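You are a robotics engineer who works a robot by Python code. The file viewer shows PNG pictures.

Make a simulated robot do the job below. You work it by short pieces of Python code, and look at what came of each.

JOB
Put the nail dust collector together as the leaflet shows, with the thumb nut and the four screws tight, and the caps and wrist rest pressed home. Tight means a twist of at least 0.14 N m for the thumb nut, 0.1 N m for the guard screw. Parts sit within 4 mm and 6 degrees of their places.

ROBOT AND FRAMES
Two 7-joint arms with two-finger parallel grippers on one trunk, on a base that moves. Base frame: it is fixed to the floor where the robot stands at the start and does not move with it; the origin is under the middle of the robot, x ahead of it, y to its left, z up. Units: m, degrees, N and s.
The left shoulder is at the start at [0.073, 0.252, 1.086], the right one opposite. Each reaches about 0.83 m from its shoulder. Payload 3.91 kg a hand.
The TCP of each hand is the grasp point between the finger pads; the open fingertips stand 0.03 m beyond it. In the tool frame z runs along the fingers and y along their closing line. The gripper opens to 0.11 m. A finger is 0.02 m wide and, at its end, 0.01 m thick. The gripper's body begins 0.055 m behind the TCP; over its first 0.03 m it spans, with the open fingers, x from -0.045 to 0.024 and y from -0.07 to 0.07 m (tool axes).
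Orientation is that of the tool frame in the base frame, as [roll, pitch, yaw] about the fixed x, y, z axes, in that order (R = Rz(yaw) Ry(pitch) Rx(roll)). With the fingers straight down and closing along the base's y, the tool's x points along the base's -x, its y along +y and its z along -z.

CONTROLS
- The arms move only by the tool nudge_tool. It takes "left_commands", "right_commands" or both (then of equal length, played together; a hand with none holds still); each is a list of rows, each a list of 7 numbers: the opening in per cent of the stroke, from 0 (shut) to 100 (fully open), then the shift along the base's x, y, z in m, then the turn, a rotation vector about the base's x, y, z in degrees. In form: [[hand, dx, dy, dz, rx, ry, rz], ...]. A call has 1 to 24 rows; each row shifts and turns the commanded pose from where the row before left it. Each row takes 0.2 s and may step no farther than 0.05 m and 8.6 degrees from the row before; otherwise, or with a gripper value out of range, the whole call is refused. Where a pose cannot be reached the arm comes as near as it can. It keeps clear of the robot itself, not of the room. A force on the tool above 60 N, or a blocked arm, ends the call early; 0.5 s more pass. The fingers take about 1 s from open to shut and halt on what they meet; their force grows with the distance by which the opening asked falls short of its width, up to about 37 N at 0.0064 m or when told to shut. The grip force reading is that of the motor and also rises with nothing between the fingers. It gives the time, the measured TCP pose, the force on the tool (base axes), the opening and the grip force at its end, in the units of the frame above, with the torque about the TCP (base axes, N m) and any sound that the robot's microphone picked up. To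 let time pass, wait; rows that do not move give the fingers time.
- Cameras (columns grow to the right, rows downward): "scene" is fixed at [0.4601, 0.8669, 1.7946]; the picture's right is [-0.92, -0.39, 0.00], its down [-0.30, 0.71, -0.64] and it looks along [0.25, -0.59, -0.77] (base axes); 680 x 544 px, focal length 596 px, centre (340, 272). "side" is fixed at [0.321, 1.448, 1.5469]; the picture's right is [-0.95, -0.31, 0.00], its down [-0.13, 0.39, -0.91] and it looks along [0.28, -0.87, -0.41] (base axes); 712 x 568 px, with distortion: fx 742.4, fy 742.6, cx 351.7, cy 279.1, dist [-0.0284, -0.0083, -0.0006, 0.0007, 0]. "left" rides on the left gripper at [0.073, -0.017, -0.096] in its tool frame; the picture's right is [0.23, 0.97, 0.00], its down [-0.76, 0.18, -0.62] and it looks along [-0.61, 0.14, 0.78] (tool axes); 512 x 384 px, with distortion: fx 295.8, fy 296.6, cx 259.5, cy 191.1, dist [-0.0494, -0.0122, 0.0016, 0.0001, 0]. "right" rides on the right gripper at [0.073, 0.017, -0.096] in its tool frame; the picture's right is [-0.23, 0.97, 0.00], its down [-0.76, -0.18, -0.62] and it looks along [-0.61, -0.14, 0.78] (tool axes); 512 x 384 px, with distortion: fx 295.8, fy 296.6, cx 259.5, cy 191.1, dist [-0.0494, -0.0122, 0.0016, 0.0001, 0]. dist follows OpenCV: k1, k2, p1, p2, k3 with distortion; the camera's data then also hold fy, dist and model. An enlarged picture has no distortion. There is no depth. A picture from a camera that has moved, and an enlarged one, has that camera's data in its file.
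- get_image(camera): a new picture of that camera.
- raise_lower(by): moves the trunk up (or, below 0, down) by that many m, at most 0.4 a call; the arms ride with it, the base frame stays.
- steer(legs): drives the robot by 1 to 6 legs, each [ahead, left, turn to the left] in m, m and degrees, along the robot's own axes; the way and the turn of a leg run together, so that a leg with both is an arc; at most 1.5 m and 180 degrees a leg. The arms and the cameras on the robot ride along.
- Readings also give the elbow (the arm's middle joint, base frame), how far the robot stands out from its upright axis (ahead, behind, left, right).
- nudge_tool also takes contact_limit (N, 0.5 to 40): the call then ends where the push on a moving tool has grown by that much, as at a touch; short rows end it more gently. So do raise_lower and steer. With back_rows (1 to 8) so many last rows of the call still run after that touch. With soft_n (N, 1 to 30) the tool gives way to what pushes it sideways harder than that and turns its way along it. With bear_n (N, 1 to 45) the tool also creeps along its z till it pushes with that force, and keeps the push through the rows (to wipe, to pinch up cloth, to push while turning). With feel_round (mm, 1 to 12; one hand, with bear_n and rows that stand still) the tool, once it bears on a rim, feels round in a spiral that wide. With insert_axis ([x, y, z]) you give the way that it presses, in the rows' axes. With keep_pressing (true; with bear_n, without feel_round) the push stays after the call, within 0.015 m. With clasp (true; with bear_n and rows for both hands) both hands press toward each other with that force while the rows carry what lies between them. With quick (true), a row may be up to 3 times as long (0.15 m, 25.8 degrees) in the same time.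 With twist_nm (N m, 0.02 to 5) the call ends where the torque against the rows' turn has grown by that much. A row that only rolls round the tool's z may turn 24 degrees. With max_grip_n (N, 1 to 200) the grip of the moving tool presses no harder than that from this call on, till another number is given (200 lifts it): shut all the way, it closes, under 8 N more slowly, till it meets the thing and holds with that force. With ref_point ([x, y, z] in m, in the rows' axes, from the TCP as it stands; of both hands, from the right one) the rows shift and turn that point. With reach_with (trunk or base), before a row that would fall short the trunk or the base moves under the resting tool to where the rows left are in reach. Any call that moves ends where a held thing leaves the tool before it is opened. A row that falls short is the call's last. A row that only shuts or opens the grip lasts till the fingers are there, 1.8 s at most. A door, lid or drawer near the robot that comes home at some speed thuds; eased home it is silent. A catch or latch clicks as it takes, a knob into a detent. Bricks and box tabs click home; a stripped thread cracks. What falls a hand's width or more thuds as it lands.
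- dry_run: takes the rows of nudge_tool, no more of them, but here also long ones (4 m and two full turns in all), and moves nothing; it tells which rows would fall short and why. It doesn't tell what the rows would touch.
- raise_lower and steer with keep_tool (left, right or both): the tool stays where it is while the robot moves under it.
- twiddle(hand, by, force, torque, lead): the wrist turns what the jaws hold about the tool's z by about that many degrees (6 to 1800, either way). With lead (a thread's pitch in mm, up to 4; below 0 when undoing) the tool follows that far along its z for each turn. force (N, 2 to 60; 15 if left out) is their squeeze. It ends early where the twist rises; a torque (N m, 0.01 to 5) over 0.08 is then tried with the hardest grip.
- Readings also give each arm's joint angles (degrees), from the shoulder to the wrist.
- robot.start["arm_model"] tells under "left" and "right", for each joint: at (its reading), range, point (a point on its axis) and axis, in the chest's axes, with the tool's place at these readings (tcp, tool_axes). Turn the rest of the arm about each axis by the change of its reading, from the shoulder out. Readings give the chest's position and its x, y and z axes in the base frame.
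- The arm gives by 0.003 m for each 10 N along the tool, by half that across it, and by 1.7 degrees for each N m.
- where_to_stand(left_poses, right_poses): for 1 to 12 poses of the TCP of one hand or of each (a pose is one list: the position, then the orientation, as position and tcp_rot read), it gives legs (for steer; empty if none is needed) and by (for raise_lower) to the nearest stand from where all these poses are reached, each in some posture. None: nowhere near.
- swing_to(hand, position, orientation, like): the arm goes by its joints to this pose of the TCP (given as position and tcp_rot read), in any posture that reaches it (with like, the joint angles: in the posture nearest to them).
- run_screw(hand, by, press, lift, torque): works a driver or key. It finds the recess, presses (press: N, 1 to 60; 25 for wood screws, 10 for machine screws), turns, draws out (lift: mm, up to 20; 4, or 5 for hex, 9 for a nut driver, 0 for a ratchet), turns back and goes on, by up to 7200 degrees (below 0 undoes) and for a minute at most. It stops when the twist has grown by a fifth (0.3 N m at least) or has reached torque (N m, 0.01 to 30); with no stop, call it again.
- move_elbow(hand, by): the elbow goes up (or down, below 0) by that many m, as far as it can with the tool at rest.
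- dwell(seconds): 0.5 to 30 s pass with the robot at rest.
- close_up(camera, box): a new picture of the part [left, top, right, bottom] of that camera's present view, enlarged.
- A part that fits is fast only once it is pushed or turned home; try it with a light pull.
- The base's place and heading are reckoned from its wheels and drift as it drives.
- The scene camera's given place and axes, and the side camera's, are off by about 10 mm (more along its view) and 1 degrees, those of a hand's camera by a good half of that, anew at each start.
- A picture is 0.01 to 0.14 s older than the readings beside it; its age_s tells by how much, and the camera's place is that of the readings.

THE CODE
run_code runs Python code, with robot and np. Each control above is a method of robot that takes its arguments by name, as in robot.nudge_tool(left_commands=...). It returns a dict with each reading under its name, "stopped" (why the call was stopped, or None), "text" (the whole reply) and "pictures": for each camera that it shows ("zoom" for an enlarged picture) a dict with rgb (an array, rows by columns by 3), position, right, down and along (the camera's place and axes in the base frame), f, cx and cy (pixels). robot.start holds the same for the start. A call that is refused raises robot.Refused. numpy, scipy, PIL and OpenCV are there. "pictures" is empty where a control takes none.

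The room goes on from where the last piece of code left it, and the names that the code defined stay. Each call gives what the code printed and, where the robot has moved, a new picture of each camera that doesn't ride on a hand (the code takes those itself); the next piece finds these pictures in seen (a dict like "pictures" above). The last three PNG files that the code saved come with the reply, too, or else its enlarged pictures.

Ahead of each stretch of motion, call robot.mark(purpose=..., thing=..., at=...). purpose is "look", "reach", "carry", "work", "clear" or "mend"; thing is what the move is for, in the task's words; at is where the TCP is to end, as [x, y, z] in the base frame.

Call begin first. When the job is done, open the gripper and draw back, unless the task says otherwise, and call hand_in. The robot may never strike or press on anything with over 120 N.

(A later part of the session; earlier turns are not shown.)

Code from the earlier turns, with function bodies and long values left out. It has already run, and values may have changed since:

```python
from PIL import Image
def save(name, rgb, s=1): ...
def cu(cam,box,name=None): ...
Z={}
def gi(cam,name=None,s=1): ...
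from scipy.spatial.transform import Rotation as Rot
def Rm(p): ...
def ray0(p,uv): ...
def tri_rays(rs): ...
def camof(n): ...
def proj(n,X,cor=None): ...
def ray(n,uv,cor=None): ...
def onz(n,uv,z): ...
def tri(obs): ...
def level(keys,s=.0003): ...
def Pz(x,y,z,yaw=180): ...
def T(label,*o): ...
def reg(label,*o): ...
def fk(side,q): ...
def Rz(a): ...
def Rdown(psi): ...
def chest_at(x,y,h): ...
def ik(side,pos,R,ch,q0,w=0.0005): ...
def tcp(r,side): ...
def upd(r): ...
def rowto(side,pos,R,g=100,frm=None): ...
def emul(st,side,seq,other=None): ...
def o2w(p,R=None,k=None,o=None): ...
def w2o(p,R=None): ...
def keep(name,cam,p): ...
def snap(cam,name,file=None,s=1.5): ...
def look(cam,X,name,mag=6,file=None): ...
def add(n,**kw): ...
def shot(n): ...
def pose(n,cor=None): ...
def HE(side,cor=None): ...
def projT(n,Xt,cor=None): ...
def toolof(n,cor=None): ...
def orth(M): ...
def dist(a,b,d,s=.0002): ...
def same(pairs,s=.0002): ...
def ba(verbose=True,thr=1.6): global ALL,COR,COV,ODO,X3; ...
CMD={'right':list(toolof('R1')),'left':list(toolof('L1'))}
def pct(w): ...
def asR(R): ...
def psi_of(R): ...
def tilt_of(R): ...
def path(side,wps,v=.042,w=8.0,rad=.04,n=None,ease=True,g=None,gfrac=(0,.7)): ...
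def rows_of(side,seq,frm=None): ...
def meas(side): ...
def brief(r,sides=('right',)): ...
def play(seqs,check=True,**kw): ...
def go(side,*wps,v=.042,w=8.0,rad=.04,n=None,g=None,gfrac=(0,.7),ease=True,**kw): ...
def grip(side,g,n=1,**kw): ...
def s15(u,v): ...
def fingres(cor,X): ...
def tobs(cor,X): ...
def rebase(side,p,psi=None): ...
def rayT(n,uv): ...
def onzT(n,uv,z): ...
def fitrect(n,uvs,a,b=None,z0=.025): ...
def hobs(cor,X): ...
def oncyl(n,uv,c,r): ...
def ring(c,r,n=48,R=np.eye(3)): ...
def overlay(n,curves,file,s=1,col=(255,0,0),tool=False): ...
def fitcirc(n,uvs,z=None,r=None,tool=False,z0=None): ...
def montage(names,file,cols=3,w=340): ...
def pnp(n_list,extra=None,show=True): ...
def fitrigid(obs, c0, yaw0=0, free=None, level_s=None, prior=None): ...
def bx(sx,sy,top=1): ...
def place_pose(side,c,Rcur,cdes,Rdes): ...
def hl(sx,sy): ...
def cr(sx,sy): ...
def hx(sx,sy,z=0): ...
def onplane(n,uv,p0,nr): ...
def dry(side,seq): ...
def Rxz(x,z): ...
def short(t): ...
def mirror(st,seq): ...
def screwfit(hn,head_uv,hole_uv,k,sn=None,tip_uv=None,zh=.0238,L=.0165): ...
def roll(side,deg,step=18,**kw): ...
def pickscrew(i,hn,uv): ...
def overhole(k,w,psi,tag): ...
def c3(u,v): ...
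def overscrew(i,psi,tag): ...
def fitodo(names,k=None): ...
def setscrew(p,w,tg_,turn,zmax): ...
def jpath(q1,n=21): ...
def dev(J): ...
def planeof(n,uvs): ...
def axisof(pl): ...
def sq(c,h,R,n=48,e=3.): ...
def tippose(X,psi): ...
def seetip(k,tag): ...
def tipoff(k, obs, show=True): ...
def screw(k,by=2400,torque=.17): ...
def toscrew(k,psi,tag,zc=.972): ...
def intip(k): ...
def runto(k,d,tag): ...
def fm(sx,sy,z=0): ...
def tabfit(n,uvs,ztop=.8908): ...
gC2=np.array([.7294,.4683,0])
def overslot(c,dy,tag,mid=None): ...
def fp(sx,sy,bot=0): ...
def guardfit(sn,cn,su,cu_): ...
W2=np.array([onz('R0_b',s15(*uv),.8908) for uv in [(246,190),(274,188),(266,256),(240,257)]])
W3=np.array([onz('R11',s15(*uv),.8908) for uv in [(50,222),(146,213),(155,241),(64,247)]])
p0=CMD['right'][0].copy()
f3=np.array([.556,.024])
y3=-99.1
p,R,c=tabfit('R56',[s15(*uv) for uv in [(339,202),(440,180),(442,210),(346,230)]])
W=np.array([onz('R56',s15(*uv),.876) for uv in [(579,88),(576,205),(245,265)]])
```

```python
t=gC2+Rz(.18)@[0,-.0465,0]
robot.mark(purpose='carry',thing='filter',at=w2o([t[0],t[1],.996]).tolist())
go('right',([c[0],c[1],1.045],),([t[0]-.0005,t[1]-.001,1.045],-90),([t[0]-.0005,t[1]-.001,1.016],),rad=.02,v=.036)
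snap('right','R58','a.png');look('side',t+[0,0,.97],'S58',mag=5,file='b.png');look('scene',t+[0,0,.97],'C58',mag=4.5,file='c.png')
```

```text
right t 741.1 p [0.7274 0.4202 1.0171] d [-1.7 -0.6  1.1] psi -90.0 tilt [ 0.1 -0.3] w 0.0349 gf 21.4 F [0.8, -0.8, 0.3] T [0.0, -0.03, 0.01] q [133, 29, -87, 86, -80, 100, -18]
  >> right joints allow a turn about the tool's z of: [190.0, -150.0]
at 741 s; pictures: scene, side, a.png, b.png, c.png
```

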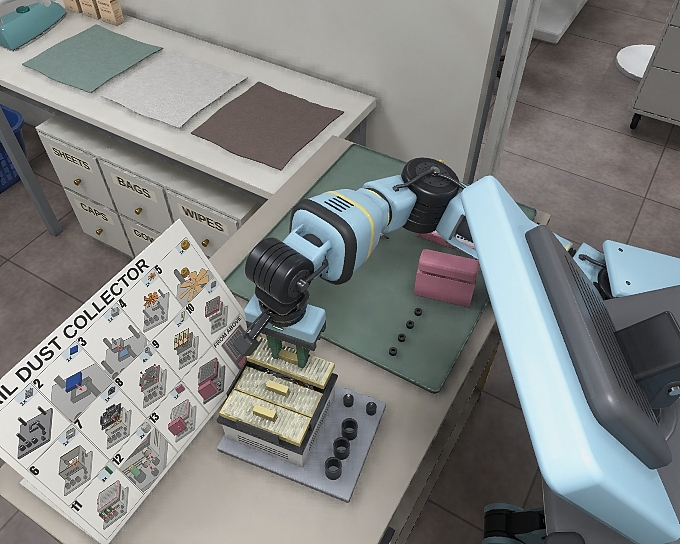

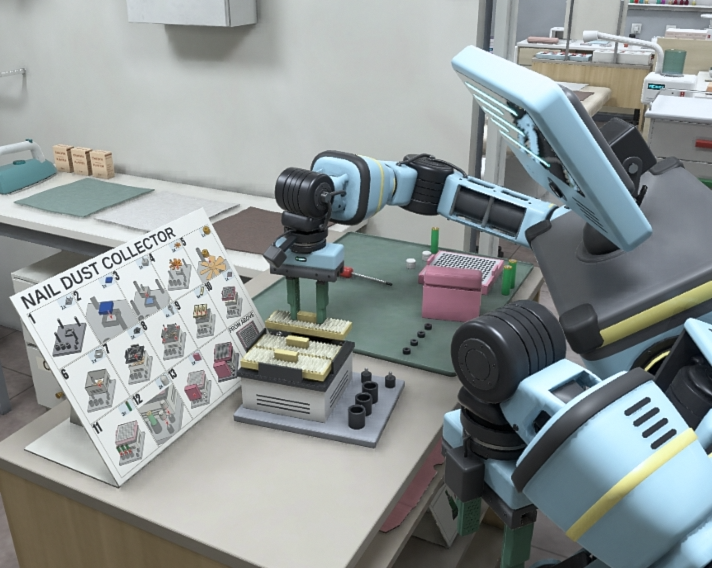

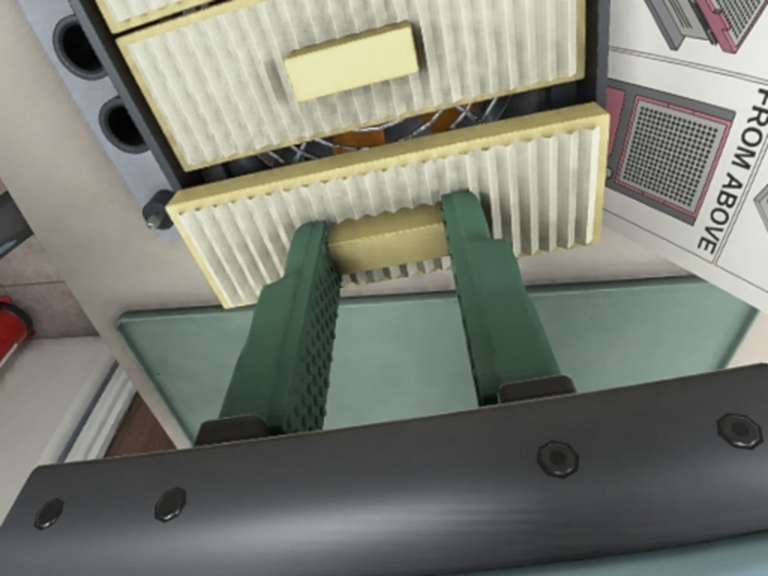

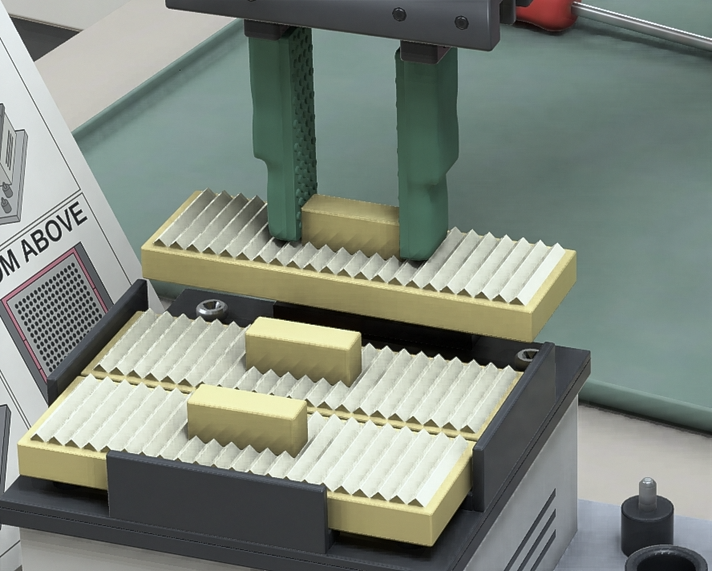

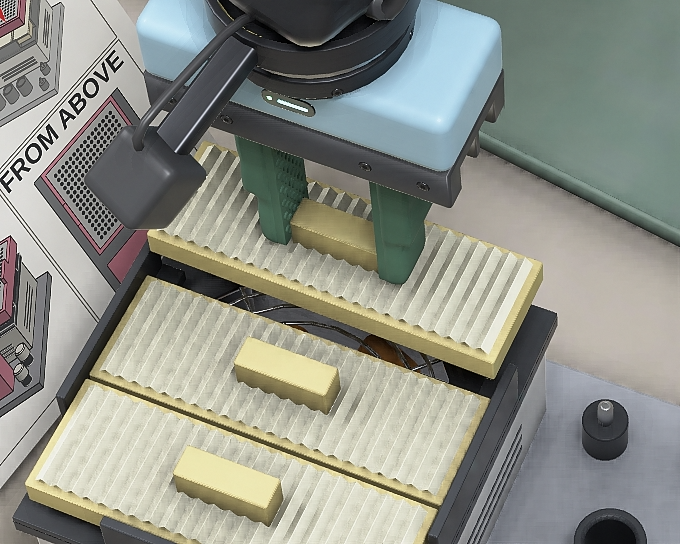

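```python
obs=[('S58',fp(1,1),(141,248)),('S58',fp(1,1,1),(143,277)),('S58',fp(-1,1),(532,313)),('S58',fp(-1,1,1),(531,342)),('S58',fp(-1,-1),(577,250)),('S58',fp(1,-1),(196,191)),
('C58',fp(1,1),(147,235)),('C58',fp(1,1,1),(149,251)),('C58',fp(-1,1),(495,364)),('C58',fp(-1,1,1),(495,379)),('C58',fp(-1,-1),(543,262))]
c3_,R3_,_=fitrigid(obs,np.array([.729,.42,.983]))
obs=[('S58',fp(1,-1),(135,311)),('C58',fp(1,-1),(148,276)),('C58',fp(1,1),(88,377)),('C58',fp(-1,-1),(489,399)),('C58',fp(-1,1),(440,505))]
c2_,R2_,_=fitrigid(obs,np.array([.729,.468,.961]),level_s=.02)
# hand camera, relative
A=np.array([onz('R58',s15(*uv),.961) for uv in [(116,38),(186,171),(585,76)]]);print(A)
B=np.array([onz('R58',s15(*uv),c3_[2]) for uv in [(165,207),(225,308),(601,242),(609,114)]]);print(B,B.mean(0))
```

```text
c [0.7287 0.4196 0.9823] rot [-0.13 -0.38 -0.65] yaw -0.65 sizes [] 
res [ 0.1 -0.3 -0.4  0.5  0.4 -0.9  1.5  0.7 -0.2  0.7 -0.  -0.8 -0.2  0.1  1.5  0.5 -1.6 -0.7 -0.9  0.2 -0.  -0.2]
c [0.7297 0.4682 0.961 ] rot [ 0.   -0.    0.16] yaw 0.16 sizes [] 
res [ 1.2  0.3 -2.1  0.3  0.  -0.6  0.7 -0.7 -0.4  0.7  0.  -0. ]
[[0.6612 0.491  0.961 ]
 [0.661  0.4462 0.961 ]
 [0.7983 0.4464 0.961 ]]
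[[0.6605 0.4438 0.9823]
 [0.6597 0.3992 0.9823]
 [0.7979 0.3969 0.9823]
 [0.7976 0.4415 0.9823]] [0.7289 0.4204 0.9823]
at 741 s; pictures: none, as the robot has not moved
```

```python
pd,Rd=place_pose('right',np.array([.7288,.4199,c3_[2]]),Rot.from_rotvec(np.radians([-.1,-.3,-.75])).as_matrix(),np.array([.7297,.4215,c3_[2]]),Rz(.15))
print(pd,psi_of(Rd))
go('right',(pd+[0,0,-.002],Rd),(pd+[0,0,-.0245],Rd),v=.005,contact_limit=4)
look('side',t+[0,0,.97],'S59',mag=5,file='b.png');look('scene',t+[0,0,.97],'C59',mag=4.5,file='c.png');snap('right','R59','a.png')
```

```text
[0.7301 0.4223 1.016 ] -89.10026443819523
right t 743.2 p [0.7294 0.4228 0.9943] d [0. 0. 0.] psi -89.0 tilt [-0.1  0.1] w 0.0349 gf 21.5 F [-0.3, -0.3, -0.1] T [-0.02, -0.01, 0.01] q [131, 29, -87, 86, -82, 98, -19]
  >> right joints allow a turn about the tool's z of: [190.0, -150.0] | stopped in row 7 (right hand): the force on the tool changed by as much as was asked; the commanded pose now lies on the row's line, as far along as the tool got
at 743 s; pictures: scene, side, b.png, c.png, a.png
```

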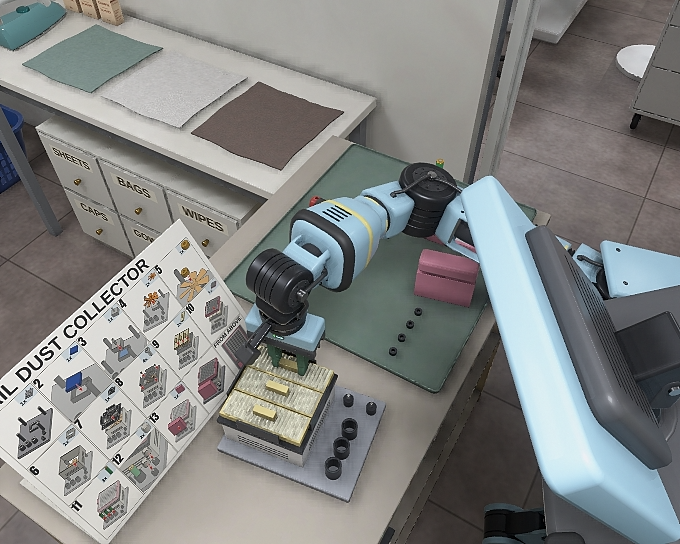

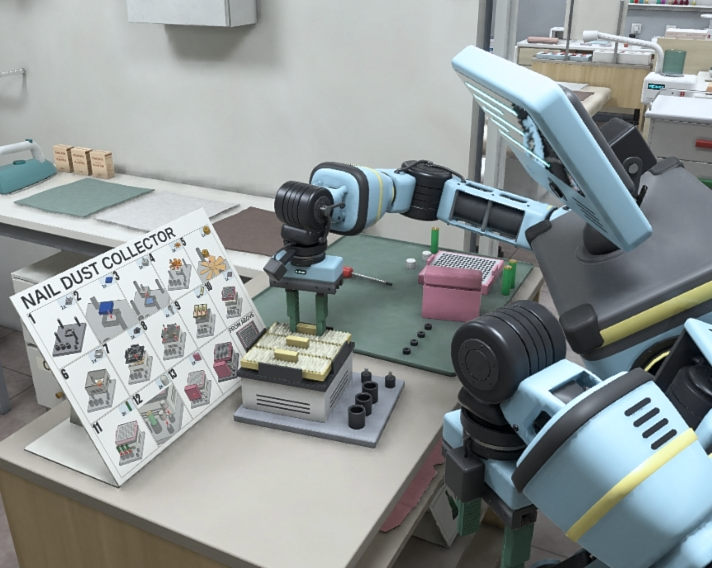

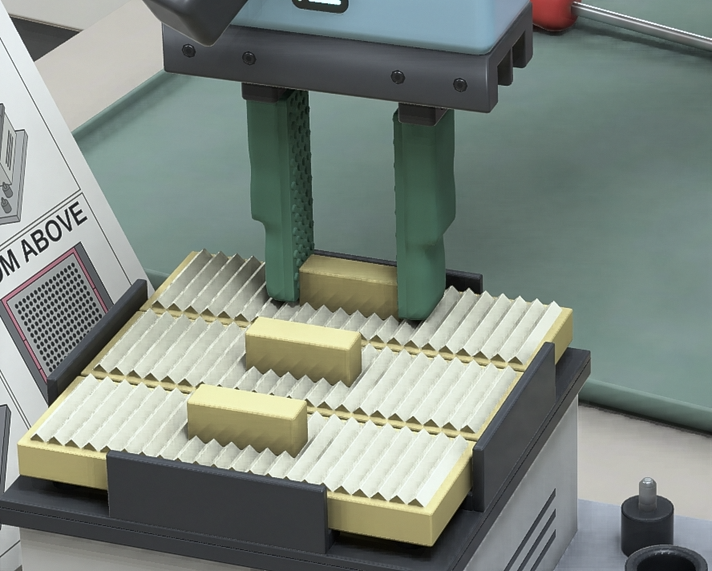

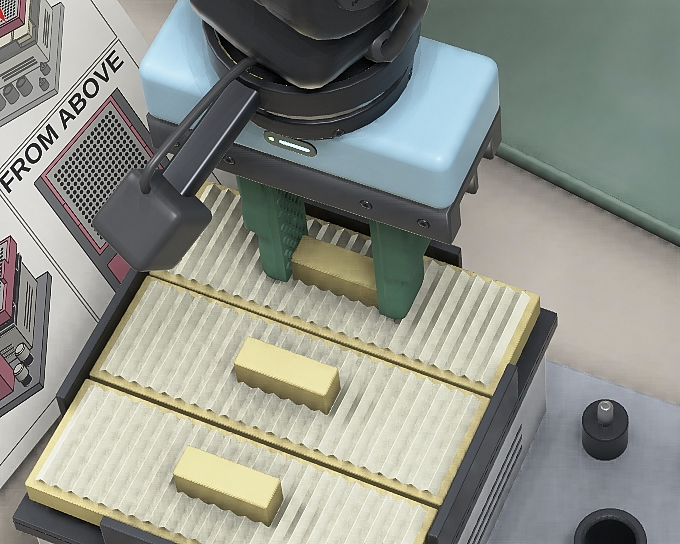

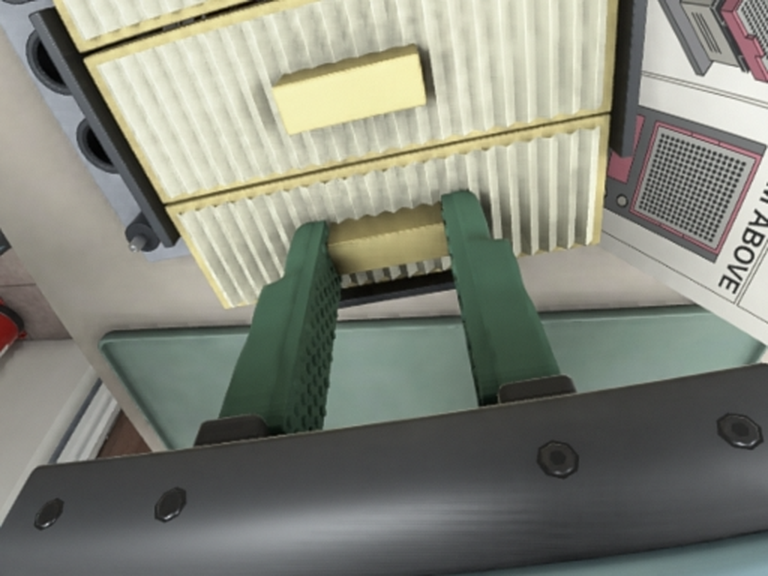

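```python
def crop(n,box,s,file):
    im=Image.fromarray(Z[n]['rgb'].astype(np.uint8)).crop(box); im.resize((im.width*s,im.height*s),Image.LANCZOS).save(file)
cu('side',[180,275,270,345],'a.png')
cu('scene',[150,270,260,358],'b.png')
crop('S56',(150,200,620,460),2,'c.png')
```

```text
at 743 s; pictures: a.png, b.png, c.png
```

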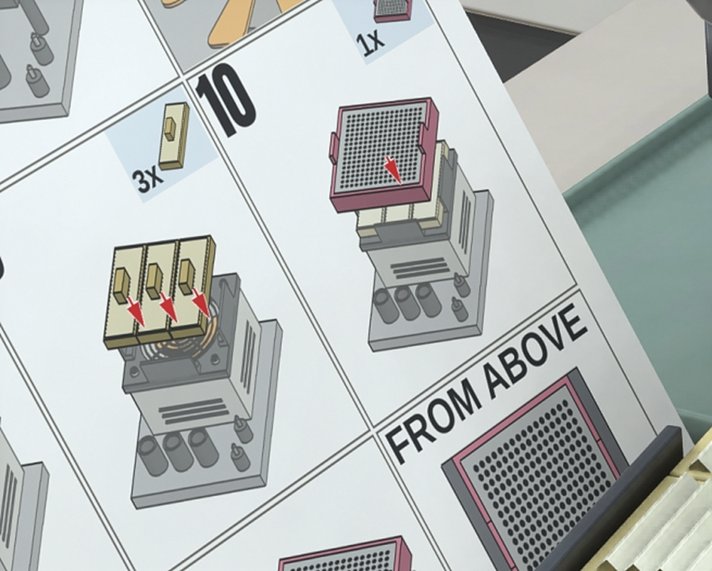

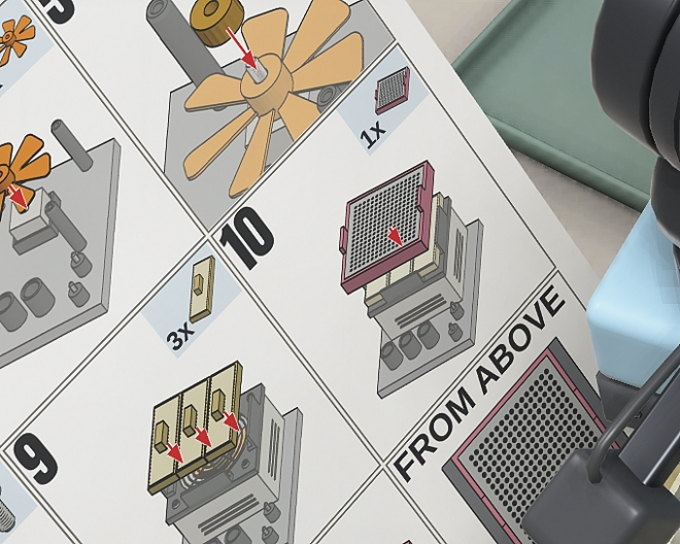

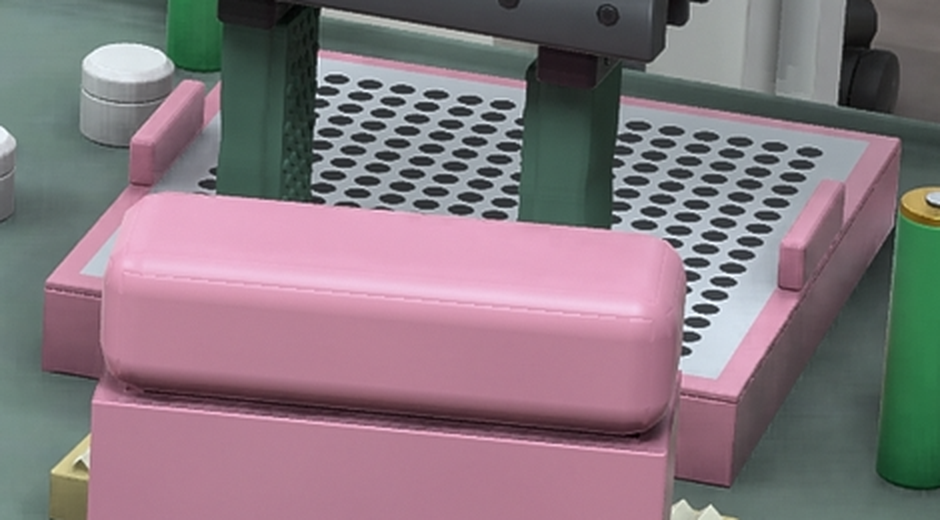

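```python
def k56(u,v): return (150+(u+.5)/2-.5,200+(v+.5)/2-.5)
def gb(sx,sy,bot=0): return lambda s:[sx*s[0],sy*s[1],-s[2]*bot]
def ge(sx,io,sy,top=1): return lambda s:[sx*(s[3]+io*s[4]),sy*s[5],s[6]*top]
obs=[('S56',gb(1,1),k56(45,283)),('S56',gb(1,1,1),k56(43,371)),('S56',gb(-1,1),k56(738,394)),('S56',gb(-1,1,1),k56(731,485)),('S56',gb(-1,-1),k56(899,139)),
('sc_3',gb(1,1),(160,202)),('sc_3',gb(1,1,1),(157,229)),('sc_3',gb(-1,1),(443,298)),('sc_3',gb(-1,1,1),(435,325)),('sc_3',gb(-1,-1),(532,113)),('sc_3',gb(1,-1),(267,28)),
('S56',ge(-1,0,1),k56(780,240)),('S56',ge(-1,1,1),k56(803,243)),('S56',ge(-1,1,-1),k56(845,182)),('S56',ge(-1,0,-1),k56(824,181)),('S56',ge(-1,0,1,0),k56(779,288)),('S56',ge(-1,1,1,0),k56(802,291)),
('S56',ge(1,1,1),k56(131,140)),('S56',ge(1,0,1),k56(152,143)),('S56',ge(1,0,-1),k56(205,83)),('S56',ge(1,1,-1),k56(186,81)),('S56',ge(1,1,1,0),k56(130,184)),('S56',ge(1,0,1,0),k56(151,187)),
('sc_3',ge(1,1,1),(205,116)),('sc_3',ge(1,0,1),(213,119)),('sc_3',ge(1,1,-1),(231,73)),('sc_3',ge(1,0,-1),(239,76)),('sc_3',ge(-1,0,1),(471,206)),('sc_3',ge(-1,1,1),(480,209)),('sc_3',ge(-1,0,-1),(496,161)),('sc_3',ge(-1,1,-1),(505,164)),
('R56',gb(1,1),s15(659,261)),('R56',gb(-1,1),s15(309,337))]
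cG,RG,sG=fitrigid(obs,np.array([.561,-.11,.886]),yaw0=-5.5,free=[.0775,.0775,.021,.072,.005,.022,.011],level_s=.02)
earP=cG+RG@[sG[3]+sG[4]/2,0,0]; print(earP)
yG=np.degrees(np.arctan2(RG[1,0],RG[0,0]))
print(dry('right',[([.729,.422,1.04],-90),([earP[0],earP[1],1.04],yG-90),([earP[0],earP[1],.917],yG-90),([earP[0],earP[1],1.05],yG-90),([.729,.392,1.06],-180),([.729,.392,1.01],-180)]))
```

```text
c [ 0.5615 -0.1114  0.8858] rot [0.   0.01 0.  ] yaw -5.50 sizes [0.0778 0.0774 0.0218 0.0726 0.0049 0.0191 0.0116] 
res [ 1.1 -1.6  0.3 -1.  -0.7  0.3 -0.9  0.7  0.5 -0.4  0.8 -2.9 -0.1 -1.1 -0.6 -0.2 -0.1  1.4  0.6 -0.6 -1.4 -1.6  1.1  0.8  0.5  1.  -0.4  0.2 -0.7 -1.  -0.5
  0.9 -1.2  1.2  0.7 -0.7  0.4 -0.6 -0.6  0.2 -1.2 -0.4  0.2  0.9 -0.1  1.1 -0.4  0.2  0.1 -0.  -0.3  0.6  0.   0.3  1.7  0.3  1.7  0.3 -1.2 -0.5 -1.3 -0.5
 -1.8 -0.7 -7.1  1.3  0.1  0.4]
[ 0.6362 -0.1186  0.8858]
right hand would fall short: row 5 (row 5: joint 2 at its end (1 is at the shoulder); short by 0.008 m and 1.0 degrees; another posture of the arm reaches the last pose; with reach_with the robot looks for a place from which the rows are in reach)
at 743 s; pictures: scene, side
```

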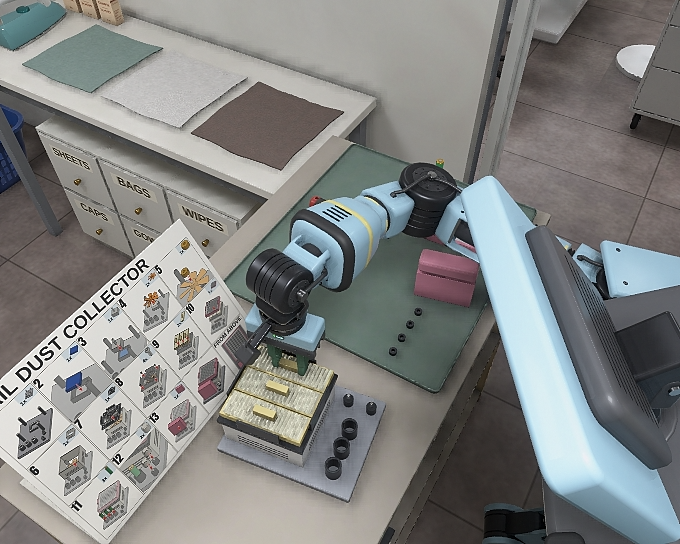

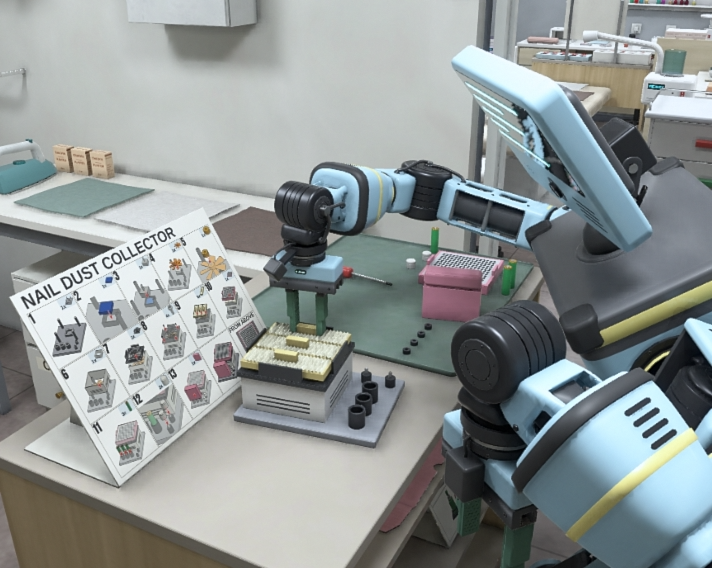

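```python
e=earP
for z1,mid in [(1.0,[.70,0.0,1.05]),(.98,[.72,0.0,1.05]),(1.03,[.70,0.05,1.06])]:
    print(z1,mid,dry('right',[([.729,.422,1.035],-90),([e[0]+.02,e[1]+.05,1.0],yG-90),([e[0],e[1],.96],yG-90),([e[0],e[1],.917],yG-90),([e[0],e[1],z1],yG-90),(mid,-120),([.729,.392,1.06],-180),([.729,.392,1.01],-180)]))
print([ (j['range'],j['at']) for j in robot.start['arm_model']['right']['joints']] if 'joints' in robot.start['arm_model']['right'] else robot.start['arm_model']['right'])
```

```text
1.0 [0.7, 0.0, 1.05] every row is in reach
0.98 [0.72, 0.0, 1.05] every row is in reach
1.03 [0.7, 0.05, 1.06] right hand would fall short: row 6, 7 (row 6: joint 6 at its end (1 is at the shoulder); short by 0.121 m and 16.0 degrees; another posture of the arm reaches the last pose; with reach_with the robot looks for a place from which the rows are in reach)
{'at': [136.01, 17.7, -61.53, 108.14, -63.55, 115.16, -79.75], 'range': [[-66.0, 170.0], [-23.0, 147.0], [-147.0, 147.0], [2.0, 144.0], [-164.0, 164.0], [-115.0, 115.0], [-172.0, 172.0]], 'point': [[0.02, -0.182, 0.0], [0.02, -0.252, 0.0], [0.0861, -0.2824, 0.0684], [0.2355, -0.3281, 0.2438], [0.2179, -0.2414, 0.2961], [0.1437, -0.0553, 0.3555], [0.1718, -0.0553, 0.3082]], 'axis': [[0.0, -1.0, 0.0], [0.7194, 0.0, -0.6946], [0.6617, -0.304, 0.6854], [-0.7331, -0.4542, 0.5063], [-0.3555, 0.8905, 0.284], [-0.8457, -0.177, -0.5035], [0.5114, 0.0008, -0.8593]], 'slides': [False, False, False, False, False, False, False], 'tcp': [0.2408, -0.0552, 0.1922], 'tool_axes': [[-0.8593, 0.0009, -0.5114], [0.0004, 1.0, 0.0012], [0.5114, 0.0008, -0.8593]]}
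at 743 s; pictures: scene, side
```

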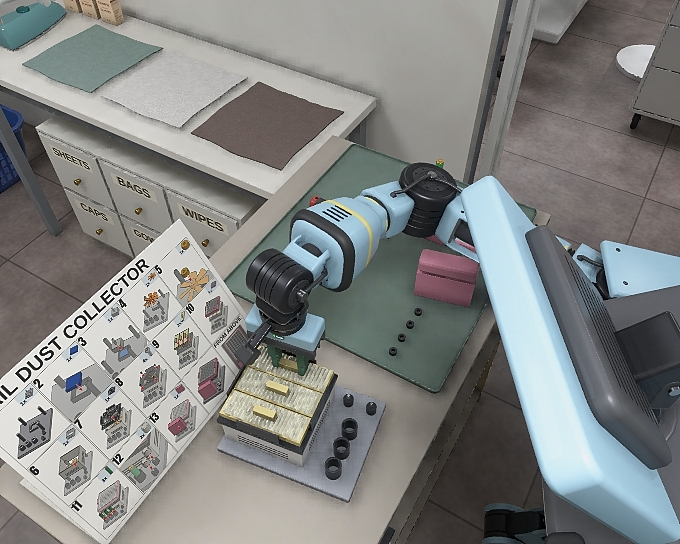

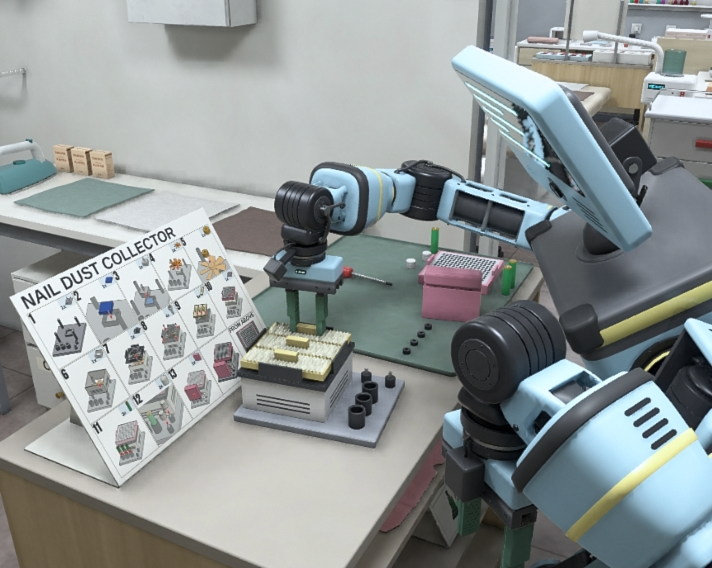

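```python
p0=CMD['right'][0].copy()
robot.mark(purpose='clear',thing='filter',at=w2o(p0+[0,0,.04]).tolist())
grip('right',pct(.044))
robot.mark(purpose='reach',thing='grille',at=w2o([e[0],e[1],.917]).tolist())
go('right',([p0[0],p0[1],1.035],),([e[0]+.02,e[1]+.05,1.0],yG-90),([e[0],e[1],.965],yG-90),([e[0],e[1],.938],),rad=.025,g=pct(.02),gfrac=(.25,.7))
snap('right','R60','a.png')
look('side',[e[0],e[1],.91],'S60',mag=6,file='b.png');look('scene',[e[0],e[1],.91],'C60',mag=6,file='c.png')
```

```text
right t 743.9 p [0.7298 0.423  0.9943] d [0.5 0.2 0. ] psi -89.0 tilt [-0.1  0.1] w 0.0439 gf 0.0 F [0.6, -1.1, -0.9] T [0.01, -0.01, -0.02] q [131, 29, -87, 86, -82, 98, -19]
  >> left_mean force: [0.03, 0.09, -0.17] | right_mean force: [-0.01, -0.09, 0.32] | right joints allow a turn about the tool's z of: [190.0, -150.0]
right t 747.8 p [ 0.6354 -0.1195  0.938 ] d [-0.8 -1.   0. ] psi -95.4 tilt [-0.3 -0.1] w 0.0204 gf 0.1 F [-0.9, -0.2, 0.2] T [-0.03, -0.02, 0.01] q [127, 100, -87, 94, -90, 99, -78]
  >> right joints allow a turn about the tool's z of: [250.0, -90.0]
at 748 s; pictures: scene, side, a.png, b.png, c.png
```

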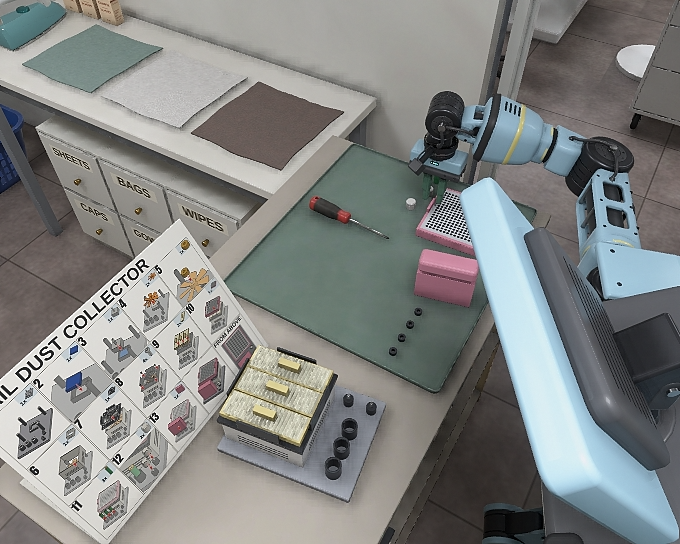

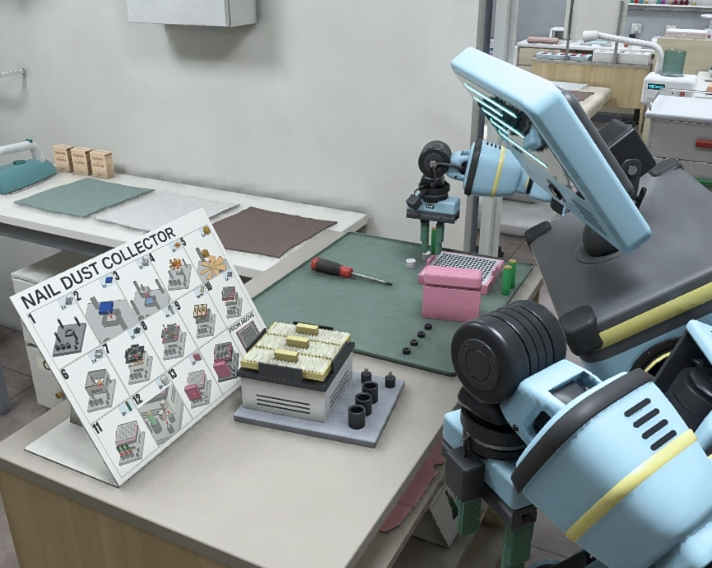

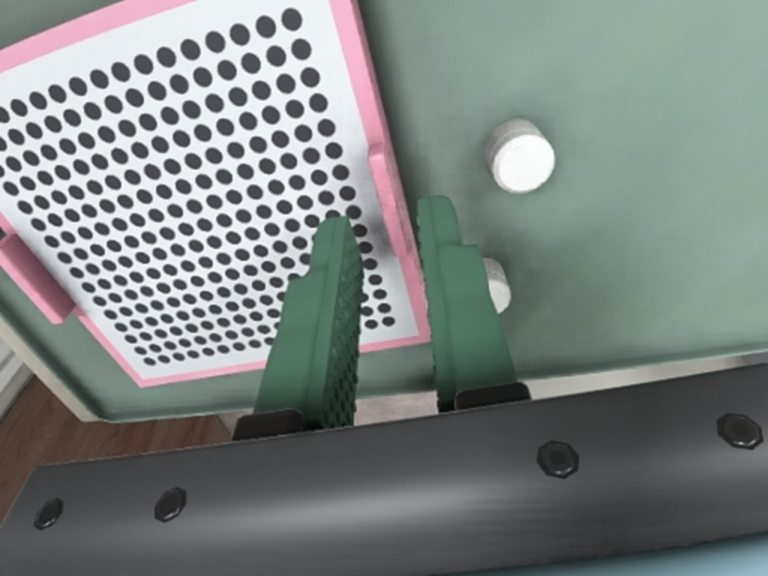

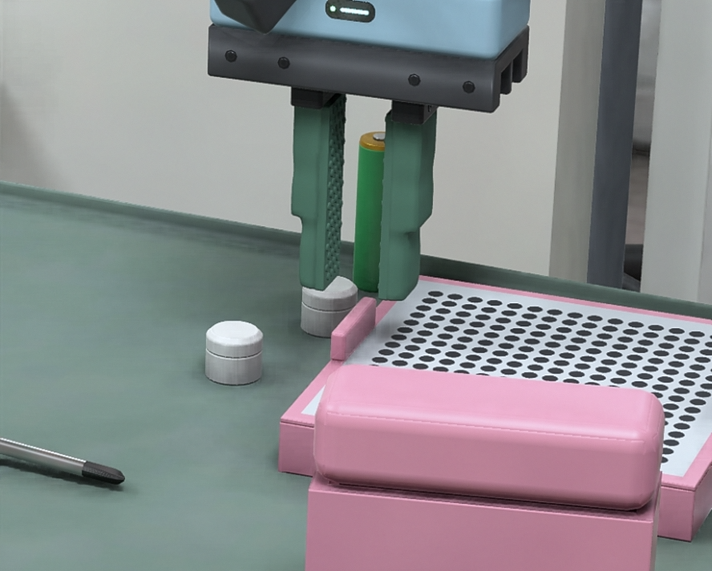

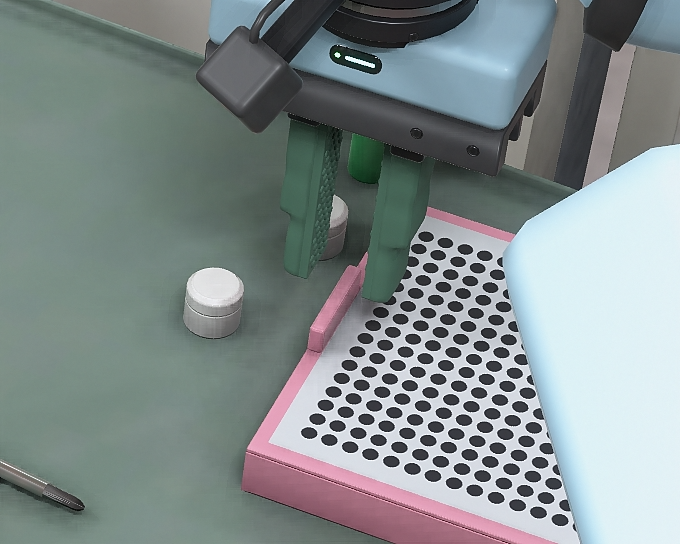

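```python
p,R,c=tabfit('R60',[s15(*uv) for uv in [(369,155),(384,152),(408,254),(395,257)]],ztop=.8974); print(p,c,psi_of(R),e)
print([onz('R60',s15(*uv),.8858) for uv in [(141,387),(430,341)]])
pts=[p+R@np.array([x,y,.03]) for x in (-.008,0,.008) for y in (-.0102,-.018,.0102,.018)]
overlay('S60',pts,'b.png',s=1); overlay('C60',pts,'c.png',s=1)
crop('R60',(220,80,320,190),6,'a.png')
```

```text
tab in tool [ 2.9  0.9 40.2]
[ 0.6342 -0.12    0.9376] [ 0.6352 -0.1173  0.8974] -95.54727161599575 [ 0.6362 -0.1186  0.8858]
[array([ 0.4768, -0.1802,  0.8858]), array([ 0.6286, -0.1947,  0.8858])]
at 748 s; pictures: b.png, c.png, a.png
```

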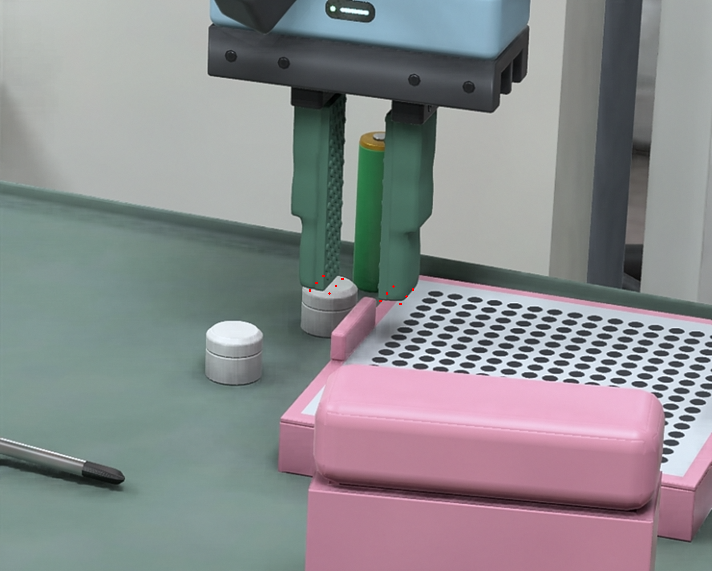

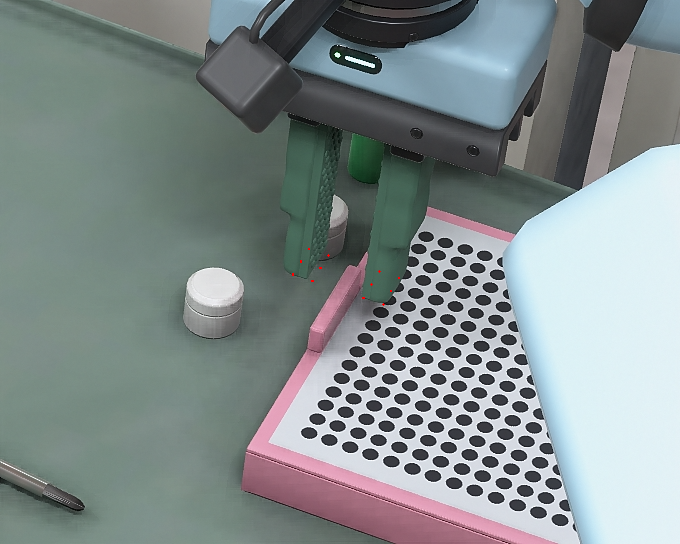

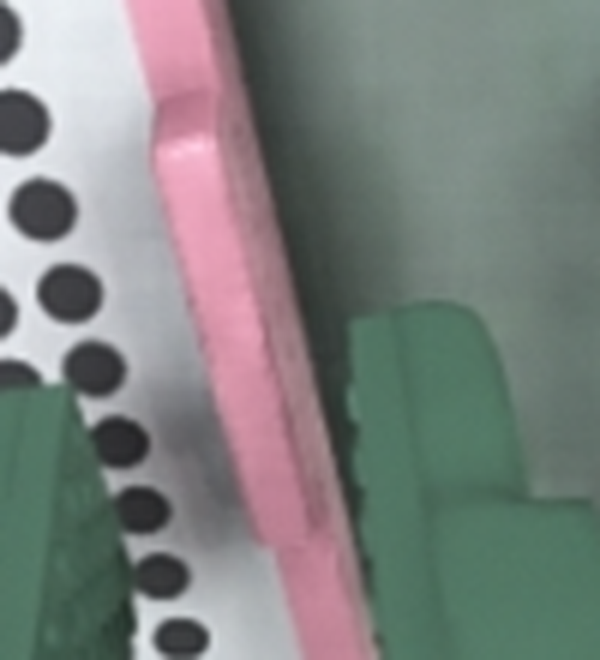

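```python
rebase('right',p)
cx,cy=c[0]+.0002,c[1]-.0005
r=go('right',([cx,cy,.928],),([cx,cy,.9158],),v=.006,g=pct(.016),contact_limit=3)
r=grip('right',0,max_grip_n=200)
snap('right','R61','a.png');look('side',[e[0],e[1],.91],'S61',mag=6,file='b.png')
```

```text
right t 749.2 p [ 0.6379 -0.1158  0.9164] d [2.5 2.  0.6] psi -95.5 tilt [-0.3  0. ] w 0.0162 gf 0.1 F [-0.1, -0.5, -0.6] T [-0.02, -0.03, 0.04] q [125, 100, -89, 94, -90, 95, -77]
  >> right joints allow a turn about the tool's z of: [250.0, -90.0]
right t 749.8 p [ 0.6372 -0.1169  0.916 ] d [1.9 0.9 0.2] psi -95.5 tilt [-0.3  0. ] w 0.0052 gf 37.6 F [0.2, -0.8, -0.2] T [-0.06, 0.02, 0.06] q [125, 100, -89, 94, -90, 95, -77]
  >> left_mean force: [0.15, -0.22, -0.35] | right_mean force: [0.05, -0.13, -0.25] | right joints allow a turn about the tool's z of: [250.0, -90.0]
at 750 s; pictures: scene, side, a.png, b.png
```

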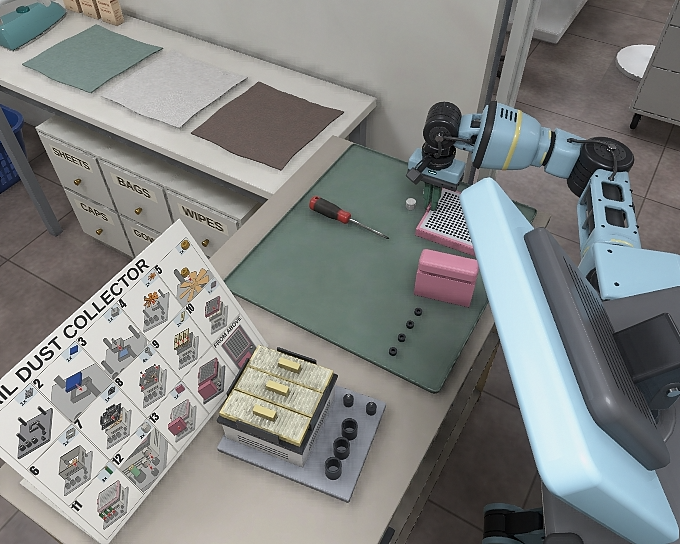

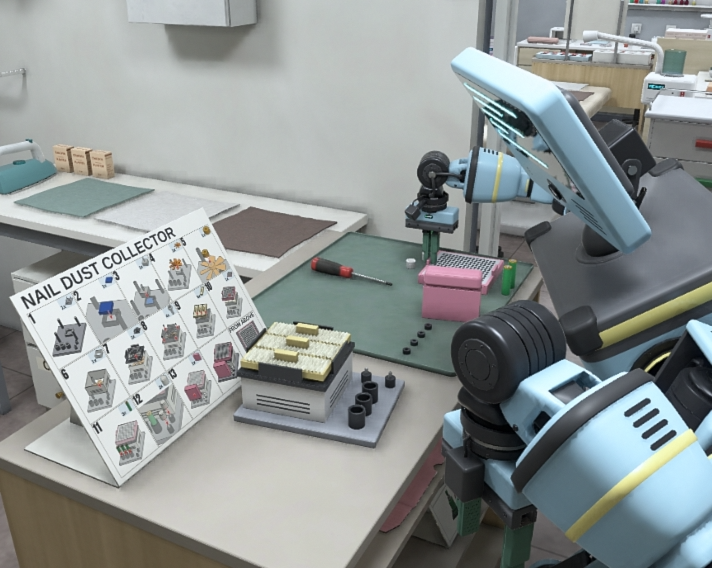

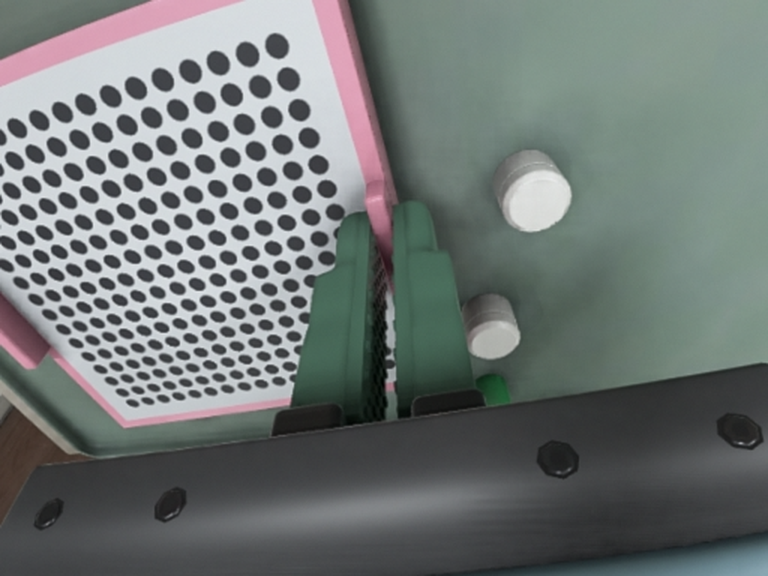

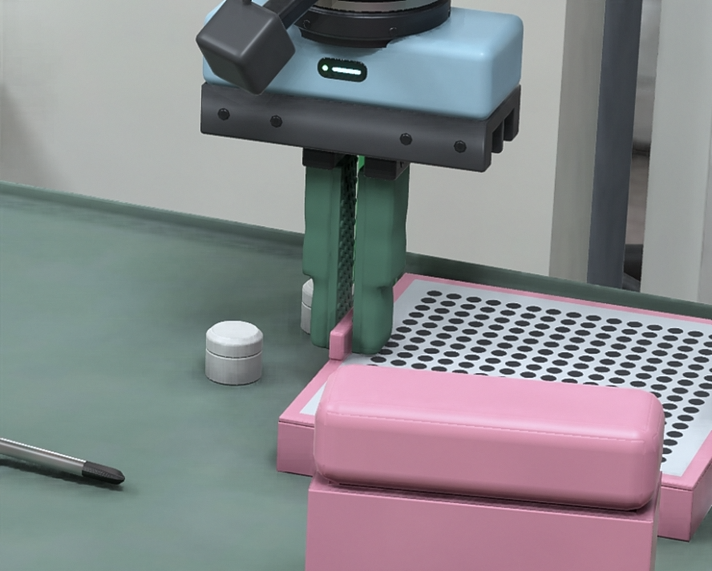

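```python
tE=np.array([.7297,.4678-.075])
robot.mark(purpose='carry',thing='grille',at=w2o([tE[0],tE[1],1.012]).tolist())
r=go('right',([cx,cy,.995],),v=.018)
snap('right','R62','a.png');look('side',[.56,-.11,.96],'S62',mag=5,file='b.png')
```

```text
right t 751.3 p [ 0.6381 -0.1162  0.9957] d [2.7 1.6 0.7] psi -95.5 tilt [-0.2  0. ] w 0.0052 gf 36.7 F [0.3, -0.9, -0.7] T [0.01, -0.09, -0.01] q [127, 98, -77, 91, -90, 109, -77]
  >> right joints allow a turn about the tool's z of: [250.0, -90.0]
at 751 s; pictures: scene, side, a.png, b.png
```

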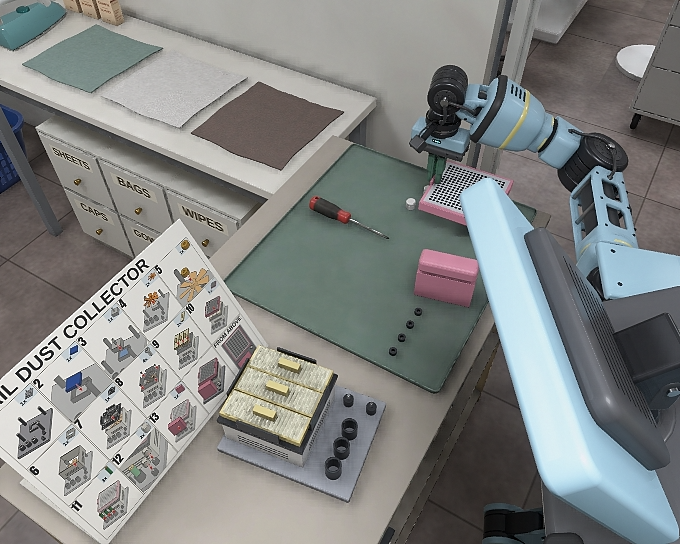

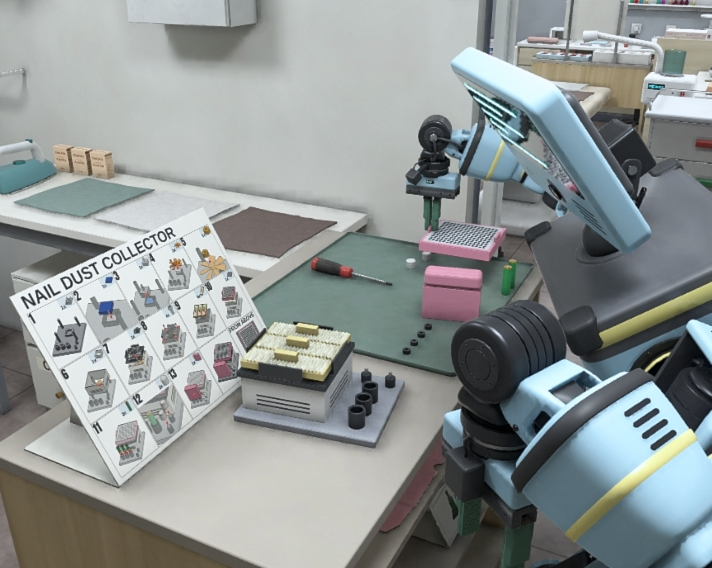

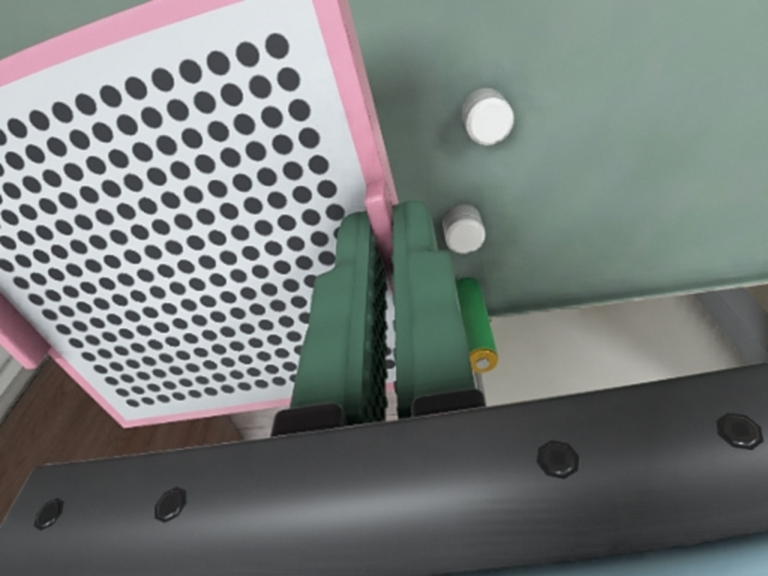

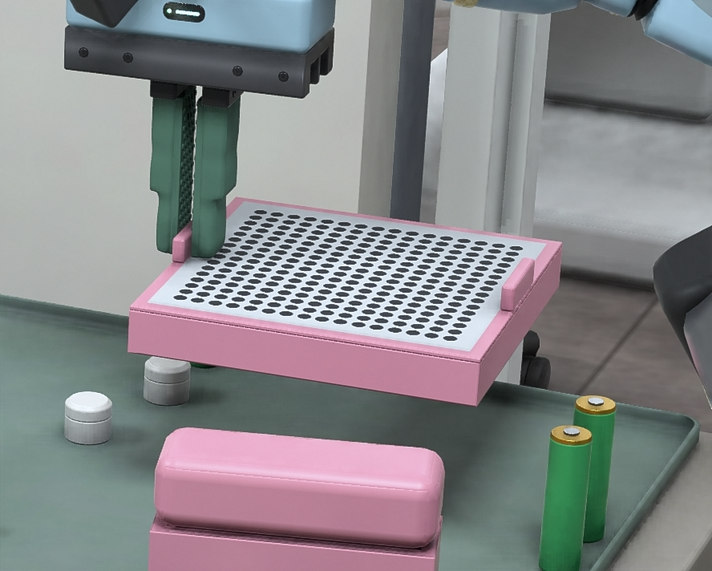

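```python
r=go('right',([.705,-.05,1.045],-108),([tE[0],tE[1]-.001,1.05],-179.85),([tE[0],tE[1]-.001,1.033],),v=.03,w=6,rad=.03)
snap('right','R63','a.png');look('side',gC2+[0,0,.97],'S63',mag=5,file='b.png');look('scene',gC2+[0,0,.97],'C63',mag=4,file='c.png')
```

```text
right t 755.9 p [0.7306 0.3928 1.0333] d [0.9 1.  0.3] psi -179.5 tilt [-0.2  0.1] w 0.0052 gf 37.3 F [0.1, 1.0, -0.1] T [-0.06, -0.05, -0.03] q [137, 33, -90, 87, -76, 100, 68]
  >> right joints allow a turn about the tool's z of: [100.0, -240.0]
at 756 s; pictures: scene, side, a.png, b.png, c.png
```

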